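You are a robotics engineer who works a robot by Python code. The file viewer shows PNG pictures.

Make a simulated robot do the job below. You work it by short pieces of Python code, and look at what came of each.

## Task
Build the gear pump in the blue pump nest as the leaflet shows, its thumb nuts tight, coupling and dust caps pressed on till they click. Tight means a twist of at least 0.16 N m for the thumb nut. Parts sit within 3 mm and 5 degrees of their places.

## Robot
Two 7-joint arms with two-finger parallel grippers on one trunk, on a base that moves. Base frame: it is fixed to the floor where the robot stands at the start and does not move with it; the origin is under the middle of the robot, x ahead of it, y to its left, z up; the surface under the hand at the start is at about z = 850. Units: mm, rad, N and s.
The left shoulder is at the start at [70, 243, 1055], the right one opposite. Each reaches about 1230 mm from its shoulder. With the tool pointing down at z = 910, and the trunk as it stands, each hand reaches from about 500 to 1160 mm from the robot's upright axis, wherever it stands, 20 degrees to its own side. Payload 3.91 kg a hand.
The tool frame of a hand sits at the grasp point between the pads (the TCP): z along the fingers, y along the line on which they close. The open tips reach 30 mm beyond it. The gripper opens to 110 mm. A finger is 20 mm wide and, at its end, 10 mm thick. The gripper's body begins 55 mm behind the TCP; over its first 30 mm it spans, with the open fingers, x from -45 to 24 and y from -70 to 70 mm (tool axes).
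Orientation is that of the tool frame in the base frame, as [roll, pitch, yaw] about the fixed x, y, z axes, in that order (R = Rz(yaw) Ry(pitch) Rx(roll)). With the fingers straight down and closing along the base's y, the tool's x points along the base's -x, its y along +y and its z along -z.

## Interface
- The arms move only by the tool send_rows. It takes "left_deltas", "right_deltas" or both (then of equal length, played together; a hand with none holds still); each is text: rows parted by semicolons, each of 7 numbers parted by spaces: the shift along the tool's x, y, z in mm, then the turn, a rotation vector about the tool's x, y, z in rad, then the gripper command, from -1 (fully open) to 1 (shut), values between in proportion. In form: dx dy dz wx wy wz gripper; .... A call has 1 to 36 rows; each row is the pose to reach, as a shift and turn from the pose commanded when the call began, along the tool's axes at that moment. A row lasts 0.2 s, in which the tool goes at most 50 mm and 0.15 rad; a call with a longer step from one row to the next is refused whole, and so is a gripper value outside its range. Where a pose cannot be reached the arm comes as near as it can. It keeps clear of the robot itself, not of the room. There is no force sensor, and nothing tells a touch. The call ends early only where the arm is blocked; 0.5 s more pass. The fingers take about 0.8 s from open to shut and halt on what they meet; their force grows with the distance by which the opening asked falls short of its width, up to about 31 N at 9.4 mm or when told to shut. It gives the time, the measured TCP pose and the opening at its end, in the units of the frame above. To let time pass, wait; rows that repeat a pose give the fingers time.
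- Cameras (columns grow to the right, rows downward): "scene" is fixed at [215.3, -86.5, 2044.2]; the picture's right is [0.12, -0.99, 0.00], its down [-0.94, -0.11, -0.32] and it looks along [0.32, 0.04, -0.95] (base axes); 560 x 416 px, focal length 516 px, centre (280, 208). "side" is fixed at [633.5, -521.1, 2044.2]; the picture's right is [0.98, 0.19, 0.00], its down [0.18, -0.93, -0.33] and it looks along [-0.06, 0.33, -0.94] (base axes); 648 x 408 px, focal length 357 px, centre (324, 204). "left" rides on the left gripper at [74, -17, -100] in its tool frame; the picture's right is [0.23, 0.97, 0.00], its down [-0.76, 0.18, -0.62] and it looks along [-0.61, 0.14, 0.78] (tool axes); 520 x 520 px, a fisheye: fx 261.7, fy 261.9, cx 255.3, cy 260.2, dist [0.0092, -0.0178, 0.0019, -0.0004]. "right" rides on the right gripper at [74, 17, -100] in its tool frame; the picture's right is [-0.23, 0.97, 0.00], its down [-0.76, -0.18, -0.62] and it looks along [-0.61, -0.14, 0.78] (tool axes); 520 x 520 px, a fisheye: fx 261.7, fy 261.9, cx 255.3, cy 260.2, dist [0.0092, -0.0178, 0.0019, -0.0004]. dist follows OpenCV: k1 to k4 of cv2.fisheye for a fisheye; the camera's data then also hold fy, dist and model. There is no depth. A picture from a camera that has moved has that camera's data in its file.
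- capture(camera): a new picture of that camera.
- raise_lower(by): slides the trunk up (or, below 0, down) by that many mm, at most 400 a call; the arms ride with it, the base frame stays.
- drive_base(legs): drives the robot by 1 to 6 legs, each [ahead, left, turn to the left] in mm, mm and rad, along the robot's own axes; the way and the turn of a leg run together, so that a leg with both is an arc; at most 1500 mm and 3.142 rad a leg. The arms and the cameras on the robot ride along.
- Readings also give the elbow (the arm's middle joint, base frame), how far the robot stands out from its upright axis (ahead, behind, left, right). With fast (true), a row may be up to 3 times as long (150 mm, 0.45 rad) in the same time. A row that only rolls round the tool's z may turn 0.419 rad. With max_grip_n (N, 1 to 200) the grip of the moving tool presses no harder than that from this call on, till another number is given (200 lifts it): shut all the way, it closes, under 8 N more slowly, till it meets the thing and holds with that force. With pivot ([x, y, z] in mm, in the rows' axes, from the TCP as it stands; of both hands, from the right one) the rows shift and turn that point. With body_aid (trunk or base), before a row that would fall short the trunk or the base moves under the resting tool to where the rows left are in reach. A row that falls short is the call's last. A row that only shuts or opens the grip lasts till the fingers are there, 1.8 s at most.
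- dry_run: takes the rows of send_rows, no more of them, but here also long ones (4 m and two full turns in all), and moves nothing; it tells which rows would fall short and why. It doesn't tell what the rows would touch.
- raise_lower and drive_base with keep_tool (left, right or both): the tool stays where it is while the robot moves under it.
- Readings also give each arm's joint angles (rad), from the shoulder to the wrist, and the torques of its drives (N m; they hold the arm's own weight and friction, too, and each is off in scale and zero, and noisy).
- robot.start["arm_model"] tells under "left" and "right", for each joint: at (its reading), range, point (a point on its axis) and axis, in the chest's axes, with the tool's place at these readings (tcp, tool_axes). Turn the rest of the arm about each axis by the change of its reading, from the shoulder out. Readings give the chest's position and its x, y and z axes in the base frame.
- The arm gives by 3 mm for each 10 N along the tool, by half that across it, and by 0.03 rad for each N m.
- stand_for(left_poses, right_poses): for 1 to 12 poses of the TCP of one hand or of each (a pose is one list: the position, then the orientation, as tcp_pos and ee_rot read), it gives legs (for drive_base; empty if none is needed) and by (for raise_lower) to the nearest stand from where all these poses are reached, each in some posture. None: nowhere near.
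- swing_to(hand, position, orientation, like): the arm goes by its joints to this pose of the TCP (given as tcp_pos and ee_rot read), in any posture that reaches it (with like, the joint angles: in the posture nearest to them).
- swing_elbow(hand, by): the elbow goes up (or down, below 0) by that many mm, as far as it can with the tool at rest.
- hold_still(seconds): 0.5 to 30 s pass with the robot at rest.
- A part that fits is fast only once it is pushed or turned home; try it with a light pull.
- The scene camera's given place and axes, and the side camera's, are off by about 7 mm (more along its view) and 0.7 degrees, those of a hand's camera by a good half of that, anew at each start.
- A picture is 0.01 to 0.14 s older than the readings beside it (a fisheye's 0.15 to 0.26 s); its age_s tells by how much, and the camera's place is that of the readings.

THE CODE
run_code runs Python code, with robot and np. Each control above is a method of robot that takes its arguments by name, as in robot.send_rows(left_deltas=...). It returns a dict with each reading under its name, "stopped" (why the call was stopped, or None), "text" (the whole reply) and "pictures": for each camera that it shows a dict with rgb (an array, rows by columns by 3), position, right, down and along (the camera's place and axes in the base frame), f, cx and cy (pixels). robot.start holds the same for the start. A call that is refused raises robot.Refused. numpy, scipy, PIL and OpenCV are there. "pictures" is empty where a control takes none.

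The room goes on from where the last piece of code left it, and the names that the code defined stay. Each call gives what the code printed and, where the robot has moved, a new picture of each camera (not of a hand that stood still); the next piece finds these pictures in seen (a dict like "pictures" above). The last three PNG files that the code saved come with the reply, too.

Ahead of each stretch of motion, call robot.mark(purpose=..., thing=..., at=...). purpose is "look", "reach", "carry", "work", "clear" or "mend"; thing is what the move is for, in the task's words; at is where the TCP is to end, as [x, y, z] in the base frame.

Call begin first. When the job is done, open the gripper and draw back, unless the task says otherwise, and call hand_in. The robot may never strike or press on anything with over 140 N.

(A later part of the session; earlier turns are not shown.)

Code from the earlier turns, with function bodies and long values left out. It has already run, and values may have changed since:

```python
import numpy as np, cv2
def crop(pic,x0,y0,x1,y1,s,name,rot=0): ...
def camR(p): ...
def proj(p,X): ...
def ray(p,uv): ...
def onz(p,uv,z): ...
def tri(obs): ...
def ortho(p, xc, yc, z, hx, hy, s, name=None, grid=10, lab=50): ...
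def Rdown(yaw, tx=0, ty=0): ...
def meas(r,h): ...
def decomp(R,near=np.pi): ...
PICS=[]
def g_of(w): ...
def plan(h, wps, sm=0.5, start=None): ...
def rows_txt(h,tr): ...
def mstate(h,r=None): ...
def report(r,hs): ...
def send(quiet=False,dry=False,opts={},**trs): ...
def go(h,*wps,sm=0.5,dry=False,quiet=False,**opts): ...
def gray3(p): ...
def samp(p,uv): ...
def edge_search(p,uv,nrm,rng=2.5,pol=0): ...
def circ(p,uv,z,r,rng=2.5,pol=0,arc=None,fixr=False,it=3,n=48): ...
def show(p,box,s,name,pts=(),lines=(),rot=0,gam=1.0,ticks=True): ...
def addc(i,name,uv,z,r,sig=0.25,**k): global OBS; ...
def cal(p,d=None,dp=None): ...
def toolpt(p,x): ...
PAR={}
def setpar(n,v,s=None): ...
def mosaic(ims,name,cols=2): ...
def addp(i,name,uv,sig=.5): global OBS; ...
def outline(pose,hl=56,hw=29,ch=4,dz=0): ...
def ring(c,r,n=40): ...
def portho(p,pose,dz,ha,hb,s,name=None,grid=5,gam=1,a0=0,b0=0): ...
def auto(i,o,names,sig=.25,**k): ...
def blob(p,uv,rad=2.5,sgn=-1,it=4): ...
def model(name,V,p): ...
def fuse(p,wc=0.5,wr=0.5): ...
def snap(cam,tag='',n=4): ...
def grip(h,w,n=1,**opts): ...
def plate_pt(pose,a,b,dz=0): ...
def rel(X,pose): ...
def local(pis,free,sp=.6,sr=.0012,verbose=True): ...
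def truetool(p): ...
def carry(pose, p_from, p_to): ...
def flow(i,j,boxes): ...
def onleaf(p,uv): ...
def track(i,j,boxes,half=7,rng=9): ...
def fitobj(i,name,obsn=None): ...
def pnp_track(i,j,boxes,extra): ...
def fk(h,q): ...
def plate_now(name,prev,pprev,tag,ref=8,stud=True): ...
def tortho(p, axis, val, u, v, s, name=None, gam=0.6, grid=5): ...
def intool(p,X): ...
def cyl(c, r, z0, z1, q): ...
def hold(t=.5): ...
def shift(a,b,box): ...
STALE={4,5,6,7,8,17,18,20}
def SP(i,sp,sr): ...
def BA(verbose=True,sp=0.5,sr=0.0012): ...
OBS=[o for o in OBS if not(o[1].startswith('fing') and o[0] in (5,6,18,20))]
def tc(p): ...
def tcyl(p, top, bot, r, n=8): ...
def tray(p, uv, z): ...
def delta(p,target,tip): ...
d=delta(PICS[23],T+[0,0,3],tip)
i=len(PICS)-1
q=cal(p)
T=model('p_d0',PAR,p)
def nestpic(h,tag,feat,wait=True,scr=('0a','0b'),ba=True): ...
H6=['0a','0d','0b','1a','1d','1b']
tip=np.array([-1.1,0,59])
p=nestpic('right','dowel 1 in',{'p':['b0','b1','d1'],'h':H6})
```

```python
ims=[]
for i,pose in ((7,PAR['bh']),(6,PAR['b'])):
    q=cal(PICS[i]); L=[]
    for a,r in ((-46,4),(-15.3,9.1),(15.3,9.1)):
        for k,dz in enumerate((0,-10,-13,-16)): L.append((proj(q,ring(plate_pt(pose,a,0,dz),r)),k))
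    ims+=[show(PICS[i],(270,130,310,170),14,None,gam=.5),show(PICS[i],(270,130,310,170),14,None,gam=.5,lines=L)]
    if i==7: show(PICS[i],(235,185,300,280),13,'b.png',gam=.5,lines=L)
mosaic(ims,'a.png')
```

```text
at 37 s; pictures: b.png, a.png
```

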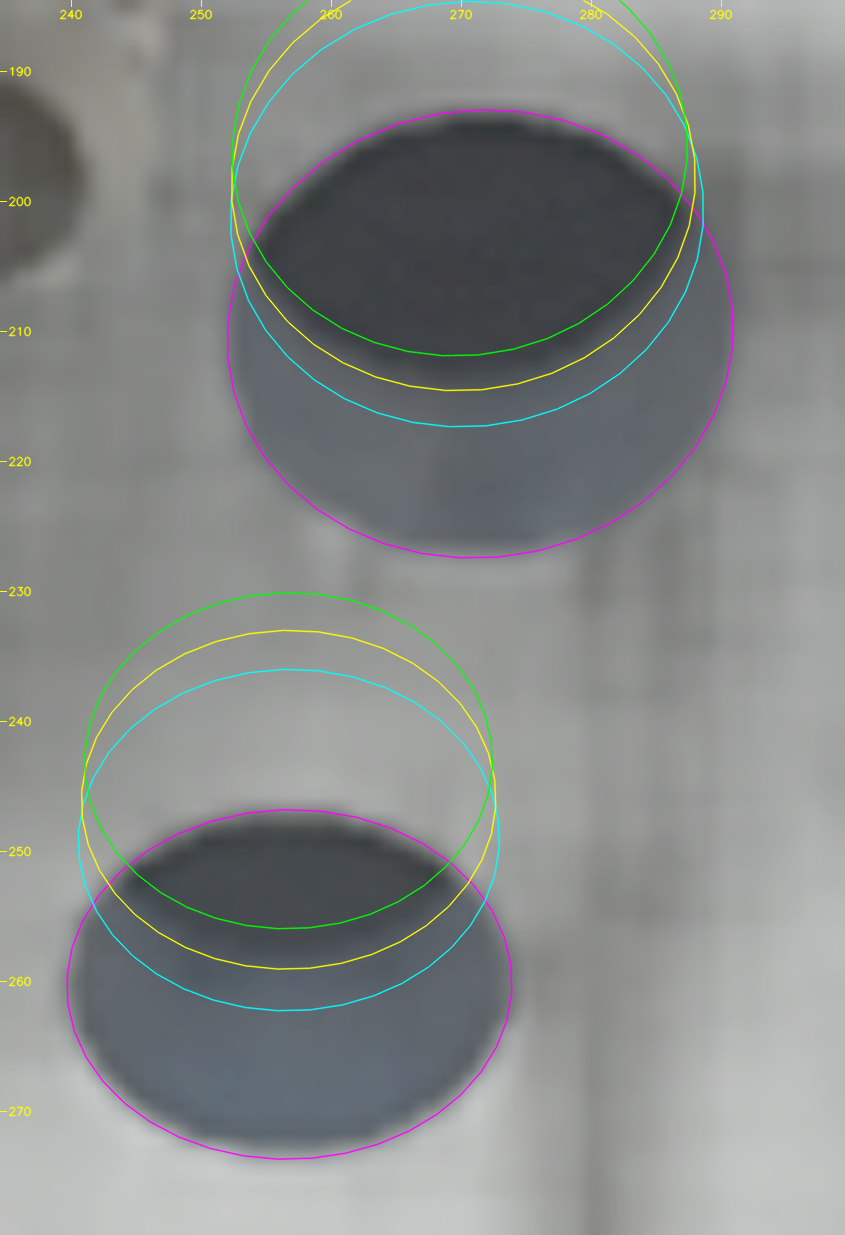

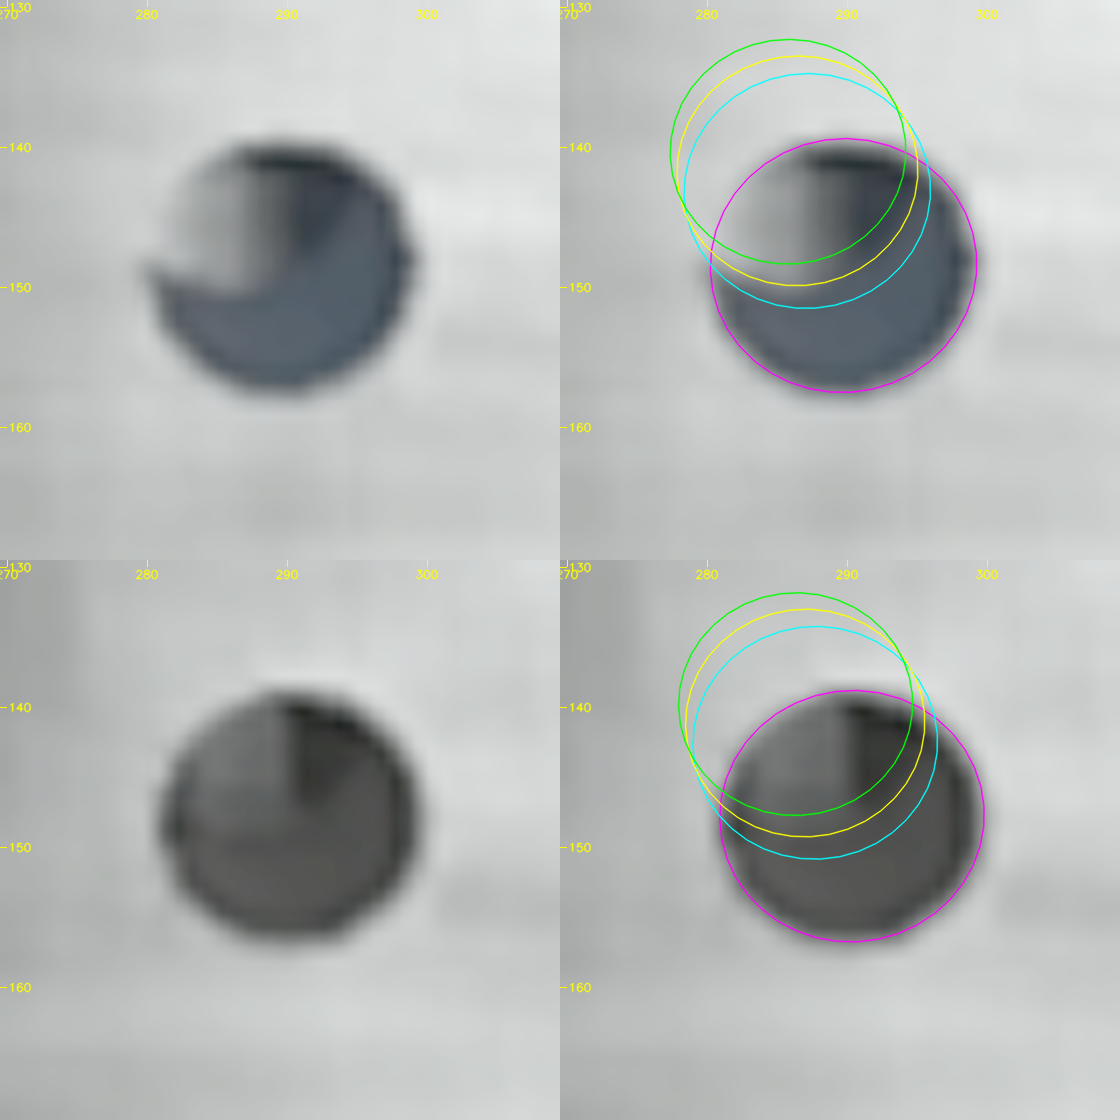

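```python
go('right',dict(dz=-5,v=15),sm=.1)
robot.mark(purpose='clear',thing='dowel pin',at=[599,-8,1005])
grip('right',18)
d2=PAR['dw2']; OFF=np.array([-2.4,0.3,4.3])
robot.mark(purpose='reach',thing='dowel pin',at=[d2[0],d2[1],911])
t=np.array([d2[0],d2[1],d2[2]+16.5])-OFF
go('right',dict(dz=22,v=90),dict(z=1012,v=170),dict(p=[t[0]-8,t[1]+20,1005]),dict(p=[t[0],t[1],950],v=170),dict(z=t[2],v=80))
hold(); p=snap('right','at dowel 2'); i=len(PICS)-1; q=cal(p)
show(p,(200,140,440,270),6,'a.png',pts=[proj(q,PAR[k]) for k in ('dw2','idl')],gam=.8);
s=snap('scene','dowel 1 set'); show(s,(240,175,330,235),12,'b.png');
```

```text
right t=38.0 meas [596.5  -6.7 952.8] [3.2492 0.0005 0.0011] w 6.4 | m-c [-2.98  2.21  3.02] [-0.0024  0.0005  0.0011]
   q [1.634, 0.576, -1.452, 2.121, -1.452, 1.67, -1.696] tau [38.29, 0.31, 16.24, -3.77, -0.54, 0.19, 0.53]
right t=38.8 meas [596.7  -7.9 952.2] [ 3.2492 -0.0017  0.0008] w 18.4 | m-c [-2.78  1.01  2.42] [-0.0024 -0.0017  0.0008]
   q [1.634, 0.576, -1.452, 2.122, -1.45, 1.672, -1.695] tau [38.58, 0.05, 16.37, -3.89, -0.37, 0.04, 0.44]
right t=42.9 meas [ 744.5 -380.2  906.1] [3.2492 0.0004 0.0021] w 18.4 | m-c [-2.01  1.16  0.2 ] [-0.0024  0.0004  0.0021]
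   q [1.559, 1.082, -1.454, 1.861, -1.55, 1.67, -2.471] tau [33.26, 0.81, 18.01, -1.91, -0.52, -0.22, 0.42]
pic 27 right at dowel 2
pic 28 scene dowel 1 set
at 43 s; pictures: scene, right, side, a.png, b.png
```

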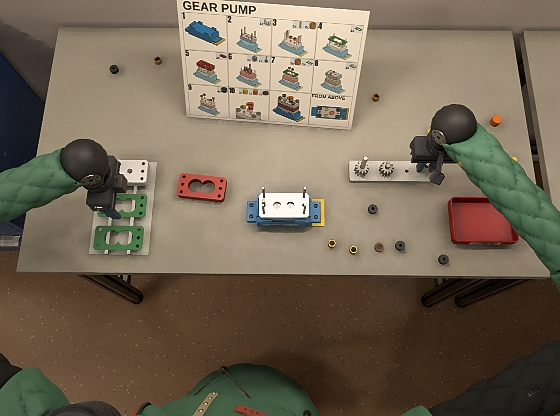

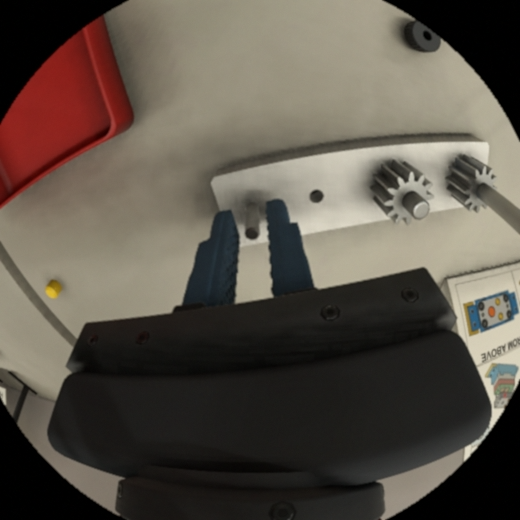

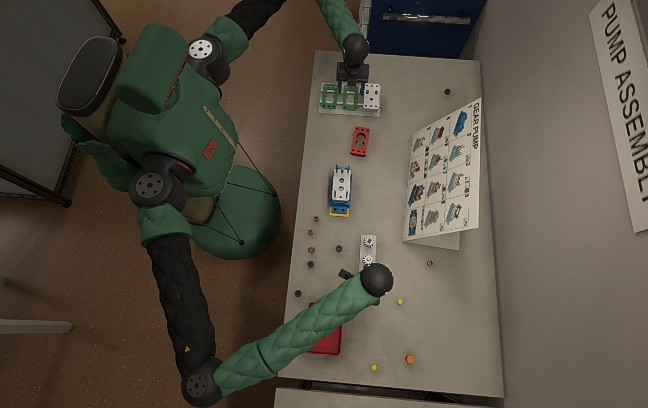

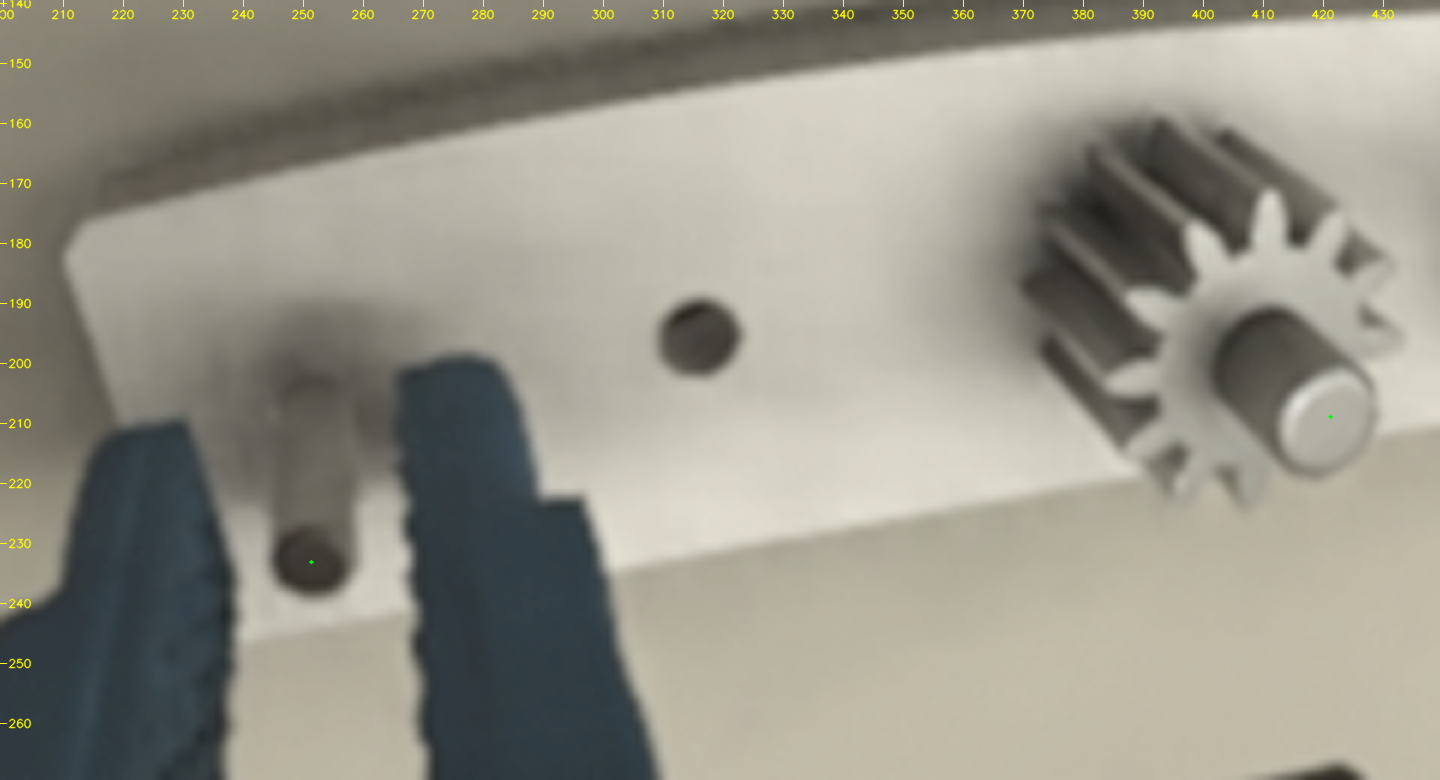

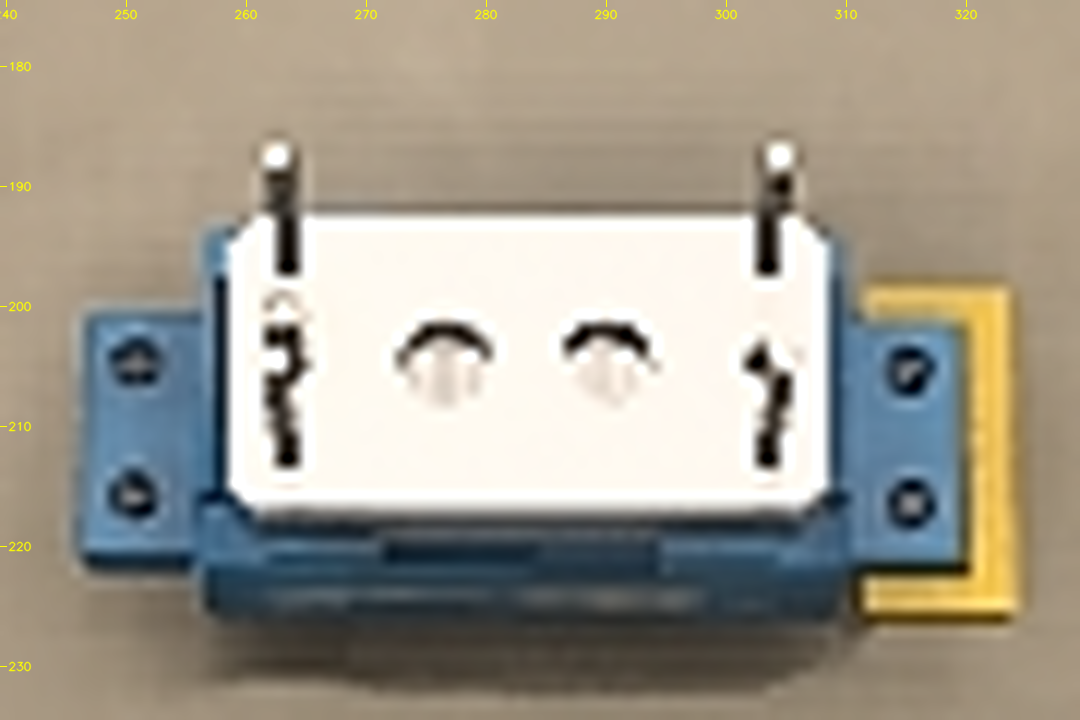

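```python
addp(27,'dw2',(251.5,234),.4); addc(27,'idl',(420.7,210),901,4.8,.3,rng=1.5); addc(27,'nut1',(428,37),865,3.2,.3,rng=3)
for n_,uv in {'fing_1_-1':(230.8,209),'fing_-1_-1':(239,235.5),'fing_1_1':(265.6,201)}.items(): addp(27,n_,uv,.5)
BA(['dw2','idl','nut1']); p=PICS[27]; tc(p); o=intool(p,PAR['dw2']); print('in tool',o); ztop=o[2]
R=truetool(p)[1]; d=R@np.array([0,o[1],0])
if abs(o[1])>.45: go('right',dict(dx=d[0],dy=d[1],t=.2),sm=0,quiet=True)
grip('right',0)
T=model('p_d1',PAR,p)
robot.mark(purpose='carry',thing='dowel pin',at=[T[0],T[1],952])
go('right',dict(dz=22,v=45),dict(z=1000,v=170),dict(x=712,y=-310,z=1030),dict(p=[T[0]+2,T[1]-.5,1030]),dict(z=T[2]+ztop+43+12,v=80))
p=nestpic('right','dowel 2 over hole',{'p':['b0','b1'],'h':['1a','1d','1b']},scr=('1a','1b')); q=cal(p); T=model('p_d1',PAR,p)
mosaic([show(p,(230,175,275,250),14,None,gam=.6),show(p,(230,175,275,250),14,None,gam=.6,lines=tcyl(p,[o[0],0,ztop+.7],[o[0],0,ztop+42],3.5)+[(proj(q,ring(T,4)),1)])],'a.png')
show(p,(180,100,480,280),4.5,'b.png',pts=[o_[2] for o_ in OBS if o_[0]==len(PICS)-1]);
```

```text
27 idl [421.11 210.51] [ 734.54 -289.07  901.  ] r 5.55 rms 0.10
27 nut1 [426.92  35.22] [ 634.9  -266.06  865.  ] r 3.05 rms 0.06
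cost 126.1 n 536
dw2 [ 744.228 -380.979  894.034] +- [0.575 0.399 0.923]
idl [ 733.992 -288.975  900.924] +- [0.449 0.326 0.78 ]
nut1 [ 634.213 -265.001  864.02 ] +- [0.4   0.347 0.772]
left [-5.1442 -3.4     5.6332 -0.0028  0.0002  0.0025] +- [0.3308 0.2852 0.5694 0.0016 0.0015 0.0012]
right [-1.9368  1.7482 -2.3469 -0.0024  0.0039  0.0052] +- [0.3656 0.2529 0.5924 0.0013 0.0017 0.001 ]
 pic 25 rms 0.05 [-0.6973  0.0623 -0.5674  0.0002  0.0001 -0.0003] []
 pic 26 rms 0.14 [ 0.8053 -0.2464  0.1493 -0.0002 -0.     -0.0006] []
 pic 27 rms 0.28 [-0.4046  0.1279 -0.0267  0.      0.0003 -0.0001] []
true-cmd [-2.09  0.52  2.  ] [-0.0012  0.0004  0.0022]
in tool [ 0.17632673 -0.1219127  13.86549258]
right t=44.2 meas [ 744.6 -380.2  906.1] [3.2492 0.0004 0.0021] w 6.7 | m-c [-1.91  1.16  0.2 ] [-0.0024  0.0004  0.0021]
   q [1.559, 1.082, -1.454, 1.861, -1.55, 1.67, -2.471] tau [34.05, 0.18, 17.14, -1.48, -0.36, -0.02, 0.53]
right t=48.3 meas [607.4 -98.  977.1] [ 3.2492 -0.0018  0.0018] w 6.7 | m-c [-3.31  1.99  0.95] [-0.0024 -0.0018  0.0018]
   q [1.672, 0.747, -1.431, 2.152, -1.396, 1.703, -1.829] tau [36.37, -1.52, 15.9, -4.52, -0.48, -0.14, 0.54]
pic 29 right dowel 2 over hole
cost 139.1 n 550
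p [603.535 -53.755 907.297   0.109] +- [0.324 0.228 0.614 0.002]
left [-5.118  -3.3962  5.6151 -0.0028  0.0002  0.0026] +- [0.3295 0.2851 0.5652 0.0016 0.0015 0.0012]
right [-1.8311  1.7496 -2.4066 -0.0026  0.0035  0.0056] +- [0.3612 0.2494 0.5813 0.0013 0.0016 0.001 ]
 pic 26 rms 0.12 [ 0.7617 -0.2459  0.0225 -0.0002 -0.0001 -0.0009] []
 pic 27 rms 0.29 [-0.4151  0.161  -0.0678  0.      0.0003 -0.0001] []
 pic 29 rms 0.18 [ 0.0102 -0.3362  0.5859 -0.0001  0.0007  0.0009] []
true-cmd [-2.48  1.33  2.08] [-0.001  -0.0023  0.0037]
at 49 s; pictures: scene, right, side, a.png, b.png
```

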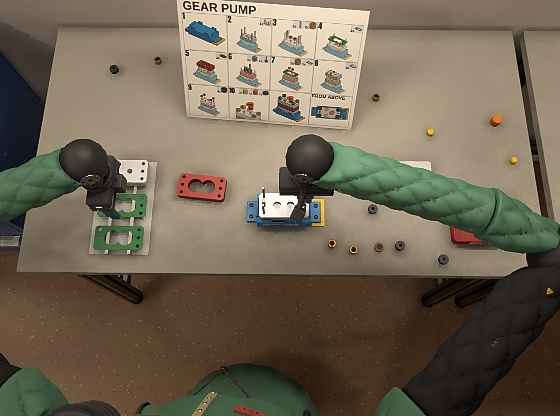

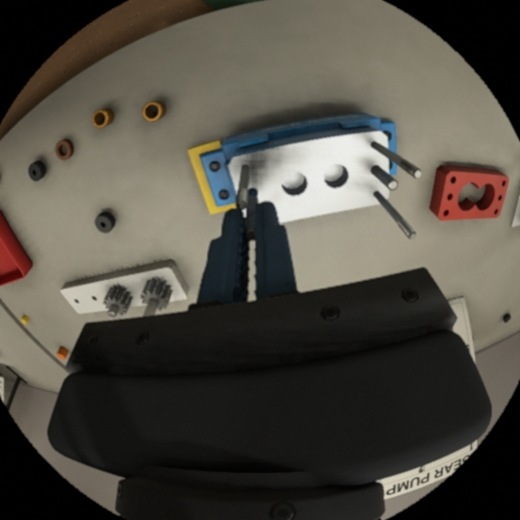

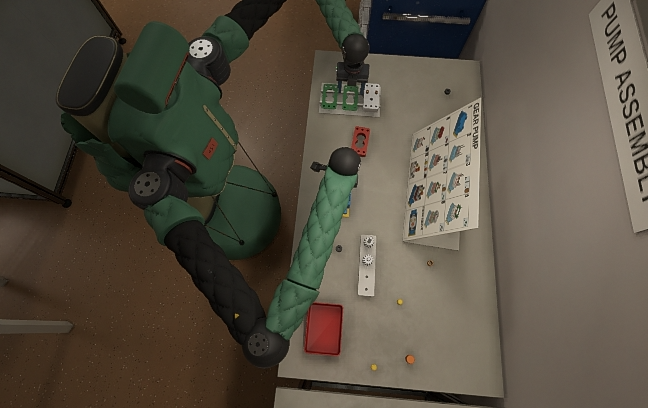

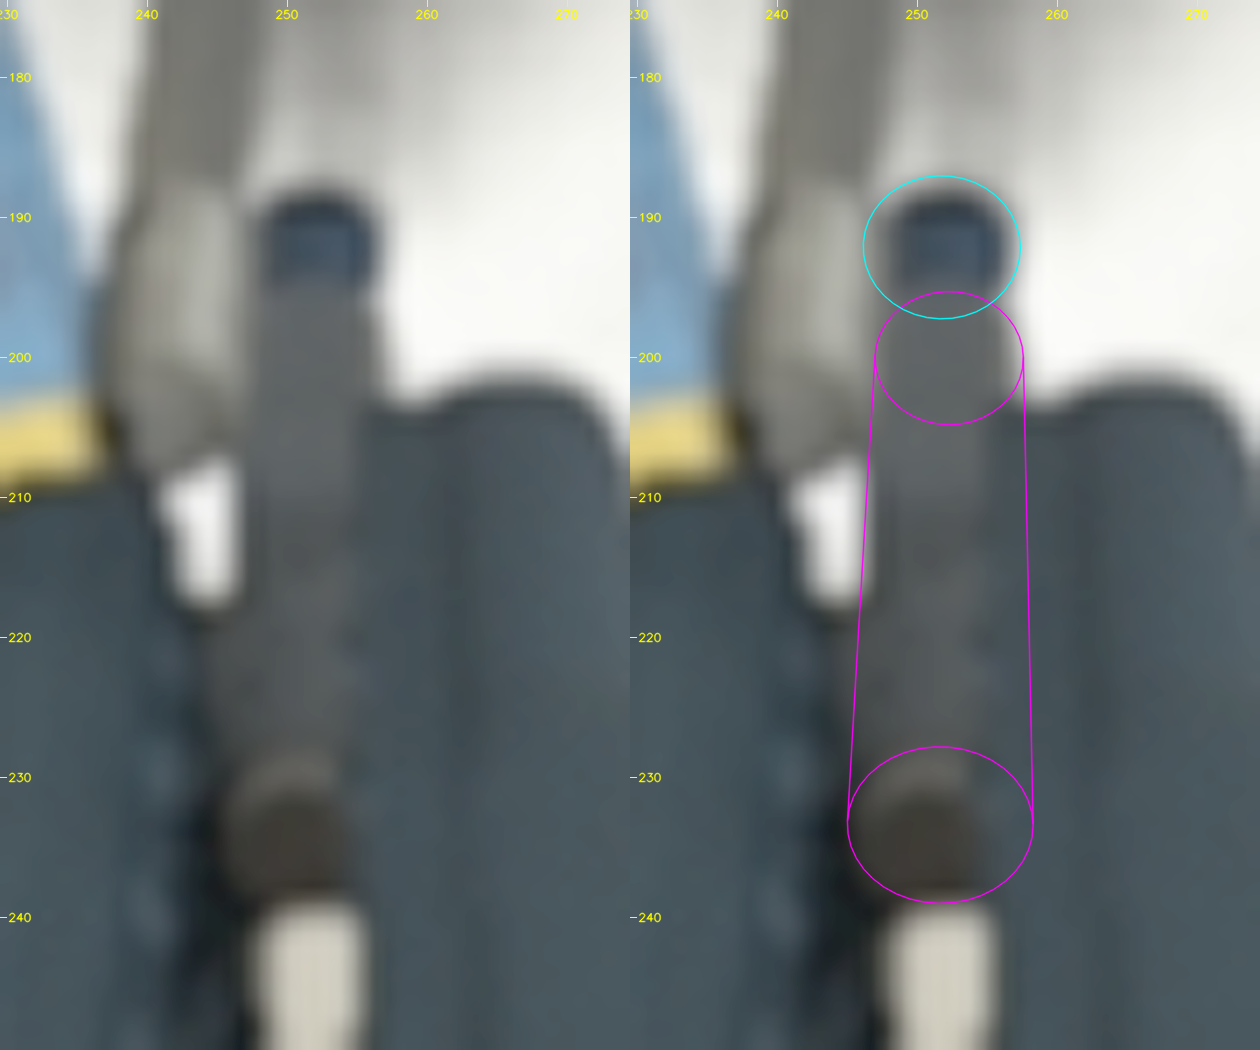

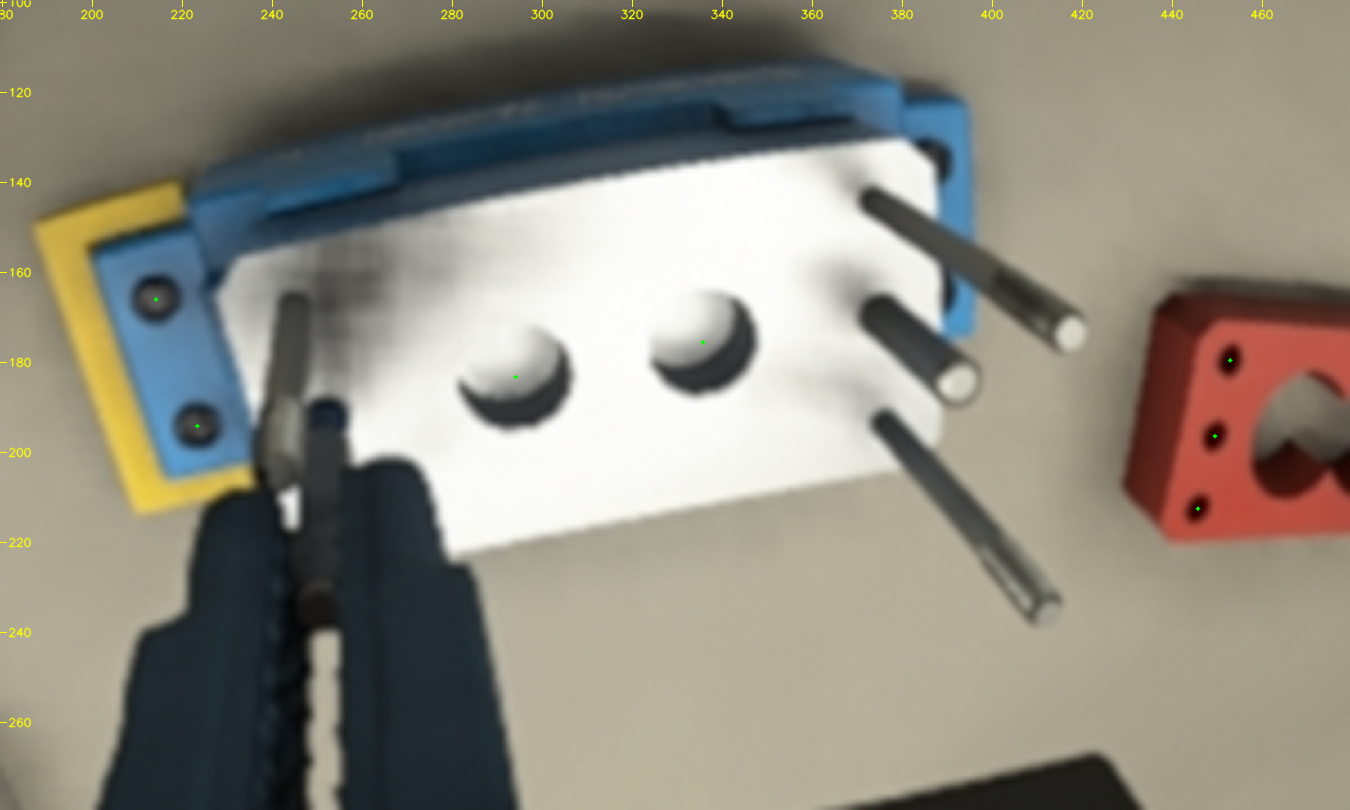

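```python
i=29; p=PICS[i]
addc(i,'p_t0a',(417.3,173.3),966.6,2.3,.4,rng=1.5); addp(i,'p_t0b',(411.7,235),.5); addp(i,'p_d1',(252.2,192.5),.4); BA(['p','stud'])
q=cal(p)
def onaxis(q,uv,c):
    d=ray(q,np.array(uv,float)); t=((np.asarray(c[:2])-q['position'][:2])@d[:2])/(d[:2]@d[:2]); return q['position']+t*d
X=onaxis(q,(392.2,184.2),model('p_d0',PAR,p)); print('dowel 1 top',rel(X,PAR['p']))
tip=np.array([0,-.2,57.3]); T=model('p_d1',PAR,p); d=delta(p,T+[0,0,1.2],tip); print(d)
go('right',dict(dx=d[0],dy=d[1],dz=d[2],v=30),sm=.3)
p=nestpic('right','dowel 2 at rim',{'p':['b0','b1'],'h':['1a','1d','1b']},scr=('1a','1b'),ba=False); i=len(PICS)-1; q=cal(p)
X=model('p_t0a',PAR,p); addc(i,'p_t0a',X,X[2],2.3,.4,rng=2.5); BA(['p'])
T=model('p_d1',PAR,p); print('delta',delta(p,T,tip)); q=cal(p)
mosaic([show(p,(230,175,275,250),14,None,gam=.6),show(p,(230,175,275,250),14,None,gam=.6,lines=tcyl(p,[0,-.2,14.5],[0,-.2,56.3],3.5)+[(proj(q,ring(T,4)),1)])],'a.png')
```

```text
29 p_t0a [417.45 173.61] [578.66 -10.07 966.6 ] r 1.95 rms 0.05
cost 148.4 n 556
stud [59.182] +- [0.201]
p [603.496 -53.712 907.3     0.11 ] +- [0.317 0.226 0.607 0.002]
left [-5.0857 -3.387   5.6292 -0.0028 -0.0001  0.0027] +- [0.3279 0.2851 0.5643 0.0016 0.0015 0.0012]
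right [-1.9674  1.6828 -2.4268 -0.0031  0.0043  0.0056] +- [0.3536 0.2479 0.5806 0.0013 0.0016 0.001 ]
 pic 26 rms 0.11 [ 0.7636 -0.2271  0.0411 -0.0002 -0.0002 -0.0008] []
 pic 27 rms 0.29 [-0.4669  0.1703 -0.1106  0.      0.0003 -0.0001] []
 pic 29 rms 0.35 [ 0.1033 -0.3983  0.6435  0.0001  0.0015  0.0008] [('p_t0b', [0.1, 1.3])]
dowel 1 top [-46.32632545  -0.3670819   28.1630454 ]
[  0.45193954  -0.3573822  -12.49359438]
right t=50.0 meas [609.5 -99.6 965.7] [ 3.2492 -0.0018  0.0018] w 6.7 | m-c [-1.67  0.75  2.04] [-0.0024 -0.0018  0.0018]
   q [1.656, 0.749, -1.438, 2.155, -1.417, 1.695, -1.831] tau [36.05, 0.04, 16.21, -4.54, -0.43, -0.06, 0.52]
pic 30 right dowel 2 at rim
true-cmd [-1.81  1.17  1.99] [-0.0005 -0.0025  0.0028]
30 p_t0a [431.88 181.18] [578.72  -9.77 966.48] r 2.04 rms 0.05
cost 158.5 n 572
p [603.449 -53.738 907.371   0.111] +- [0.307 0.21  0.599 0.002]
left [-5.0895 -3.3782  5.6436 -0.0027 -0.0001  0.0027] +- [0.3268 0.285  0.5625 0.0016 0.0015 0.0012]
right [-2.0476  1.6642 -2.3769 -0.0031  0.0047  0.0054] +- [0.346  0.2452 0.5778 0.0012 0.0015 0.001 ]
 pic 27 rms 0.29 [-0.4635  0.1674 -0.1082  0.      0.0003 -0.0001] []
 pic 29 rms 0.33 [ 0.0908 -0.3973  0.7354  0.      0.0011  0.0006] []
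 pic 30 rms 0.17 [-0.1451  0.2518 -0.572  -0.0003  0.0012  0.0012] []
delta [-0.80117169  0.14009697 -0.94458533]
at 50 s; pictures: scene, right, side, a.png
```

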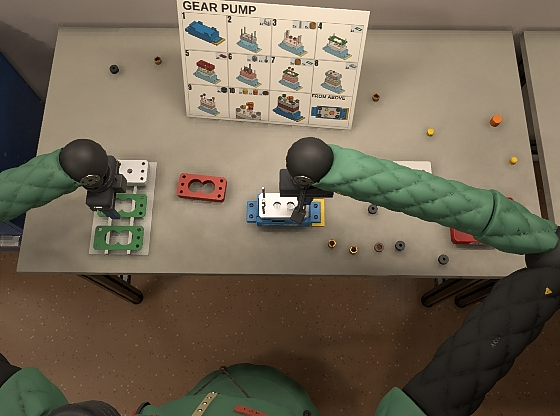

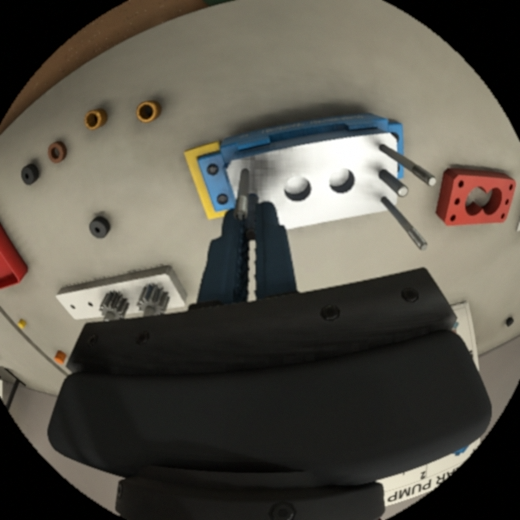

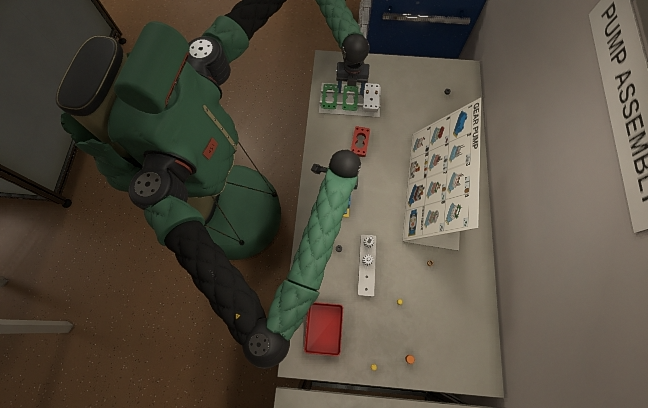

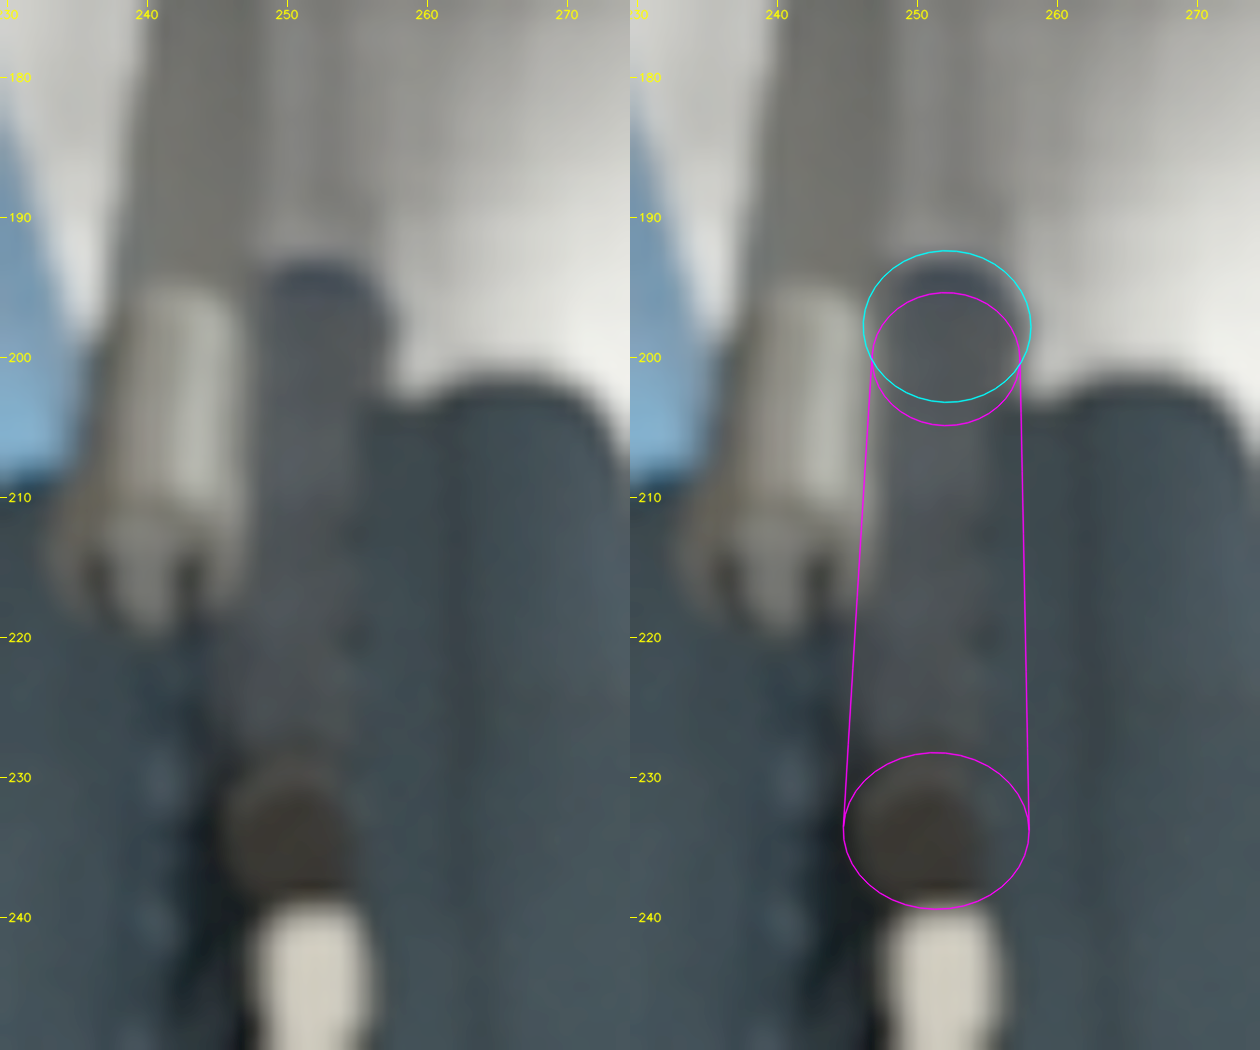

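```python
go('right',dict(dx=-.65,dy=.1,t=.25),dict(dz=-9,v=15),sm=.2)
p=nestpic('right','dowel 2 in',{'p':['b0','b1'],'h':['1a','1d','1b']},scr=('1a','1b'),wait=False,ba=False); STALE.add(len(PICS)-1); print('delta',delta(p,model('p_d1',PAR,p),tip))
mosaic([show(PICS[-2],(225,175,285,250),10,None,gam=.6),show(p,(225,175,285,250),10,None,gam=.6)],'a.png')
q=cal(PICS[30]); mosaic([show(PICS[30],(130,92,170,132),14,None),show(PICS[30],(75,98,115,138),14,None),show(PICS[30],(36,132,76,172),14,None),show(PICS[30],(80,207,120,247),14,None)],'b.png')
```

```text
right t=51.8 meas [607.2 -98.1 956.6] [ 3.2492 -0.0018  0.0018] w 6.7 | m-c [-3.32  2.15  1.94] [-0.0024 -0.0018  0.0018]
   q [1.644, 0.752, -1.443, 2.161, -1.431, 1.688, -1.829] tau [35.87, 0.15, 15.23, -2.68, -0.5, 0.0, 0.55]
pic 31 right dowel 2 in
true-cmd [-1.92  1.16  3.85] [-0.0003 -0.0019  0.0037]
delta [ 0.11904769 -0.031088    6.16667304]
at 52 s; pictures: scene, right, side, a.png, b.png
```

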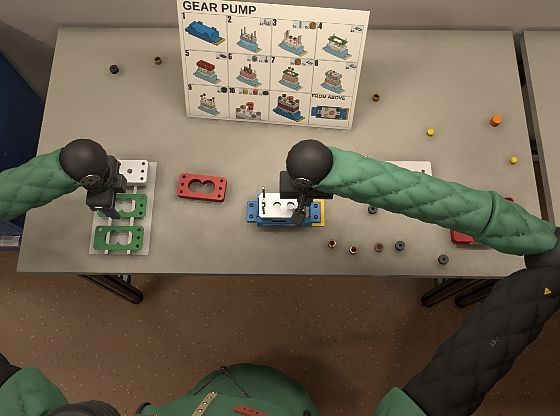

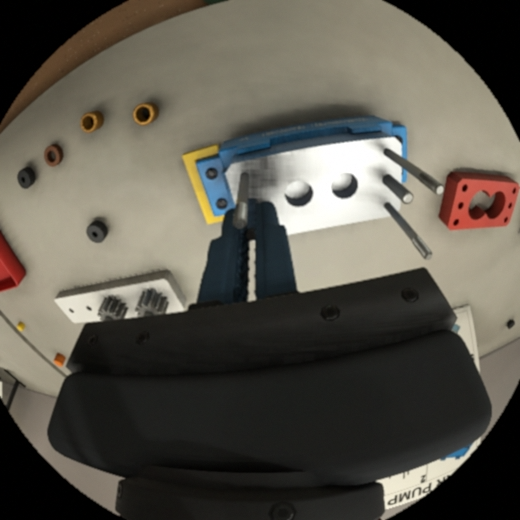

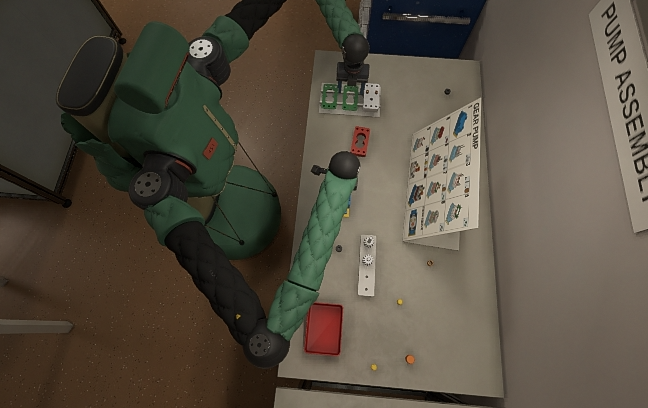

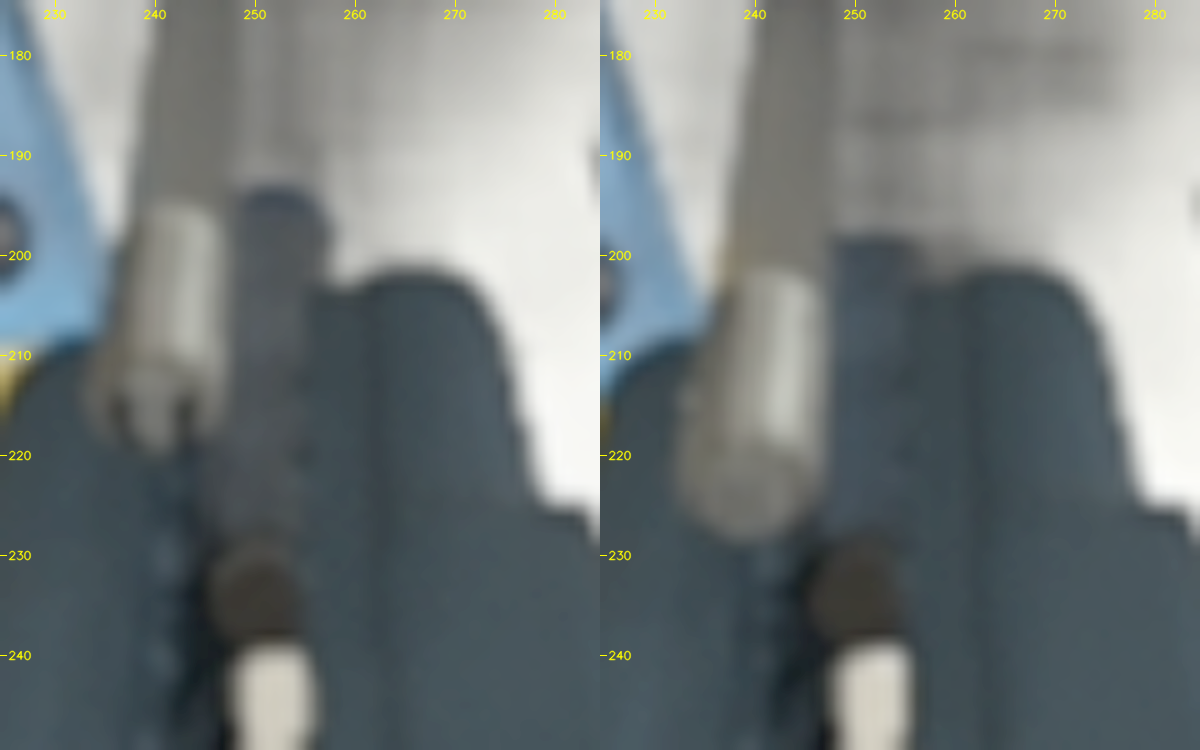

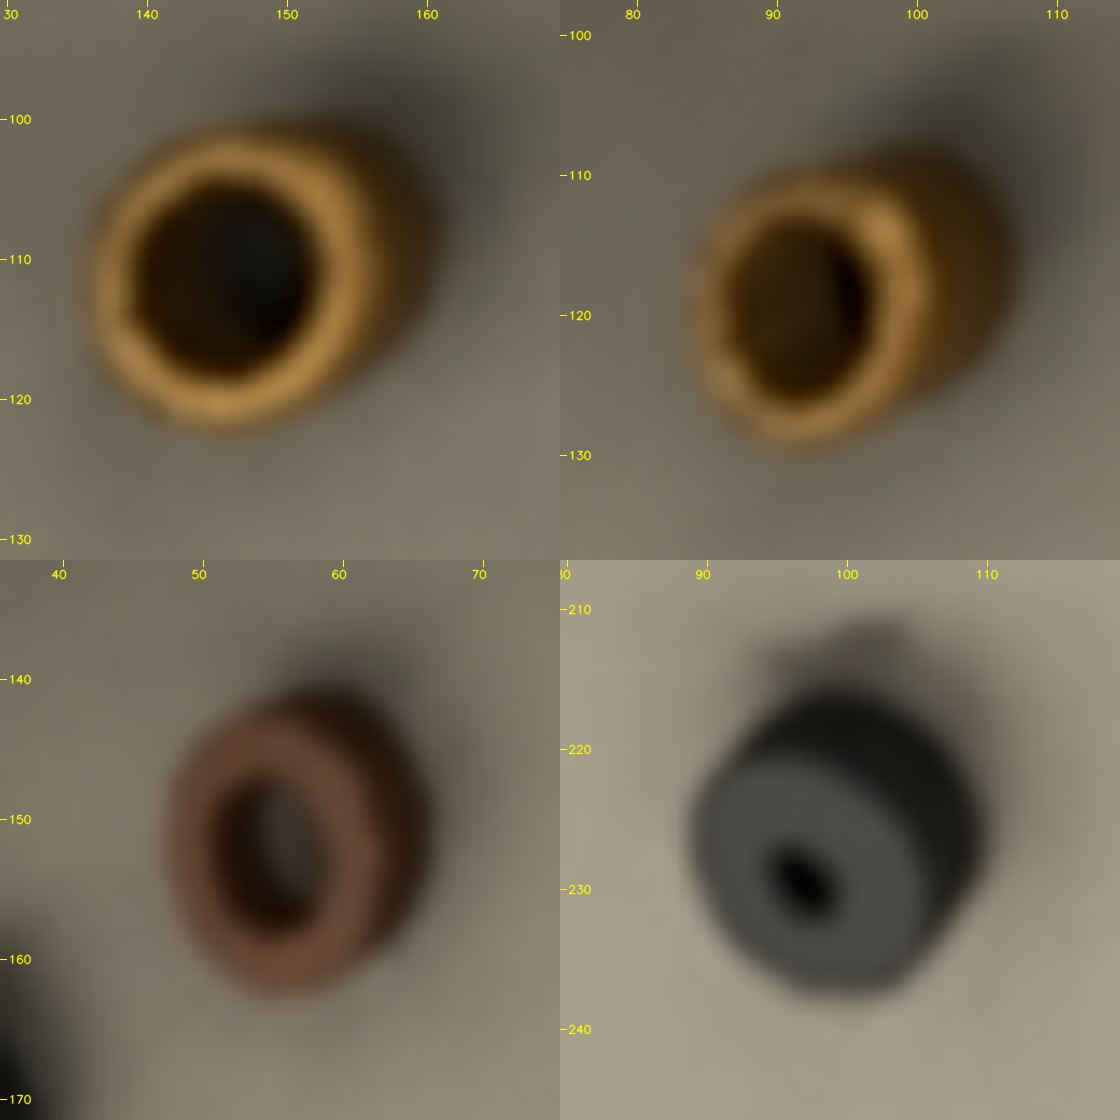

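```python
OBS=[o for o in OBS if o[0]!=31]
for i in (29,30):
    for k,r in (('bu1',5.8),('bu2',5.8)): addc(i,k,PAR[k],PAR[k][2],r,.3,rng=3,pol=1)
addp(30,'seal',(54.8,152.7),.4); addp(30,'nut1',(96.8,229.3),.3)
BA(['bu1','bu2','seal','nut1'])
go('right',dict(dz=-6.2,v=15),sm=.1)
robot.mark(purpose='clear',thing='dowel pin',at=[608,-99,1005])
grip('right',18)
b1=PAR['bu1']; OFF=np.array([-2.2,0.8,2.3])
robot.mark(purpose='reach',thing='bushing',at=[b1[0],b1[1],887])
t=np.array([b1[0],b1[1],b1[2]+24.5])-OFF
go('right',dict(dz=22,v=90),dict(z=1010,v=170),dict(p=[t[0]+10,t[1]+12,1000],w=30),dict(p=[t[0],t[1],940],v=170),dict(z=t[2]+2,v=80))
hold(); p=snap('right','at bushing 1'); i=len(PICS)-1; q=cal(p)
show(p,(60,150,440,300),4,'a.png',pts=[proj(q,PAR[k]) for k in ('bu1','bu2','seal','nut2')],gam=.8);
show(p,(215,180,290,250),14,'b.png',gam=.7,lines=cyl(PAR['bu1'],8.5,850,PAR['bu1'][2],q));
```

```text
29 bu1 [151.24 111.18] [ 538.58 -175.53  860.93] r 6.06 rms 0.08
29 bu2 [ 99.12 118.48] [ 529.16 -226.69  862.02] r 5.96 rms 0.06
30 bu1 [145.57 111.54] [ 538.65 -175.79  860.93] r 6.07 rms 0.08
30 bu2 [ 91.61 119.67] [ 529.23 -226.97  862.02] r 6.02 rms 0.06
cost 166.0 n 584
nut1 [ 634.166 -264.789  863.956] +- [0.377 0.314 0.683]
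seal [ 543.925 -286.428  855.129] +- [0.473 0.503 0.915]
bu1 [ 538.439 -175.67   860.811] +- [0.377 0.498 1.138]
bu2 [ 529.092 -226.422  862.394] +- [0.404 0.6   1.047]
left [-5.0931 -3.3765  5.6574 -0.0027 -0.0001  0.0027] +- [0.3266 0.2848 0.5618 0.0016 0.0015 0.0012]
right [-2.0546  1.6803 -2.3955 -0.0031  0.0048  0.0056] +- [0.3451 0.2368 0.5772 0.0012 0.0015 0.0009]
 pic 27 rms 0.29 [-0.445   0.1936 -0.0813  0.      0.0002 -0.    ] []
 pic 29 rms 0.30 [ 0.0583 -0.3922  0.7357  0.      0.0012  0.0006] []
 pic 30 rms 0.20 [-0.1882  0.2627 -0.7171  0.0001  0.0012  0.0007] []
right t=53.5 meas [ 607.7 -100.1  951. ] [3.2492 0.0014 0.0022] w 6.7 | m-c [-2.82  0.15  2.54] [-0.0024  0.0014  0.0022]
   q [1.637, 0.756, -1.445, 2.164, -1.438, 1.681, -1.833] tau [35.4, 1.09, 14.58, -3.95, -0.52, 0.81, 0.5]
right t=54.0 meas [ 608.9 -101.4  951.6] [3.2482 0.0001 0.005 ] w 18.4 | m-c [-1.62 -1.15  3.14] [-0.0034  0.0001  0.005 ]
   q [1.635, 0.756, -1.445, 2.162, -1.438, 1.681, -1.833] tau [35.3, -1.4, 16.19, -3.68, -0.43, 0.08, 0.56]
right t=57.1 meas [ 538.5 -175.7  887.1] [ 3.2502 -0.002   0.0038] w 29.5 | m-c [-2.14  0.77  2.09] [-0.0014 -0.002   0.0038]
   q [1.552, 0.955, -1.478, 2.361, -1.529, 1.632, -1.843] tau [30.43, 0.28, 14.8, -2.3, -0.32, 0.01, 0.44]
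pic 32 right at bushing 1
at 58 s; pictures: scene, right, side, a.png, b.png
```

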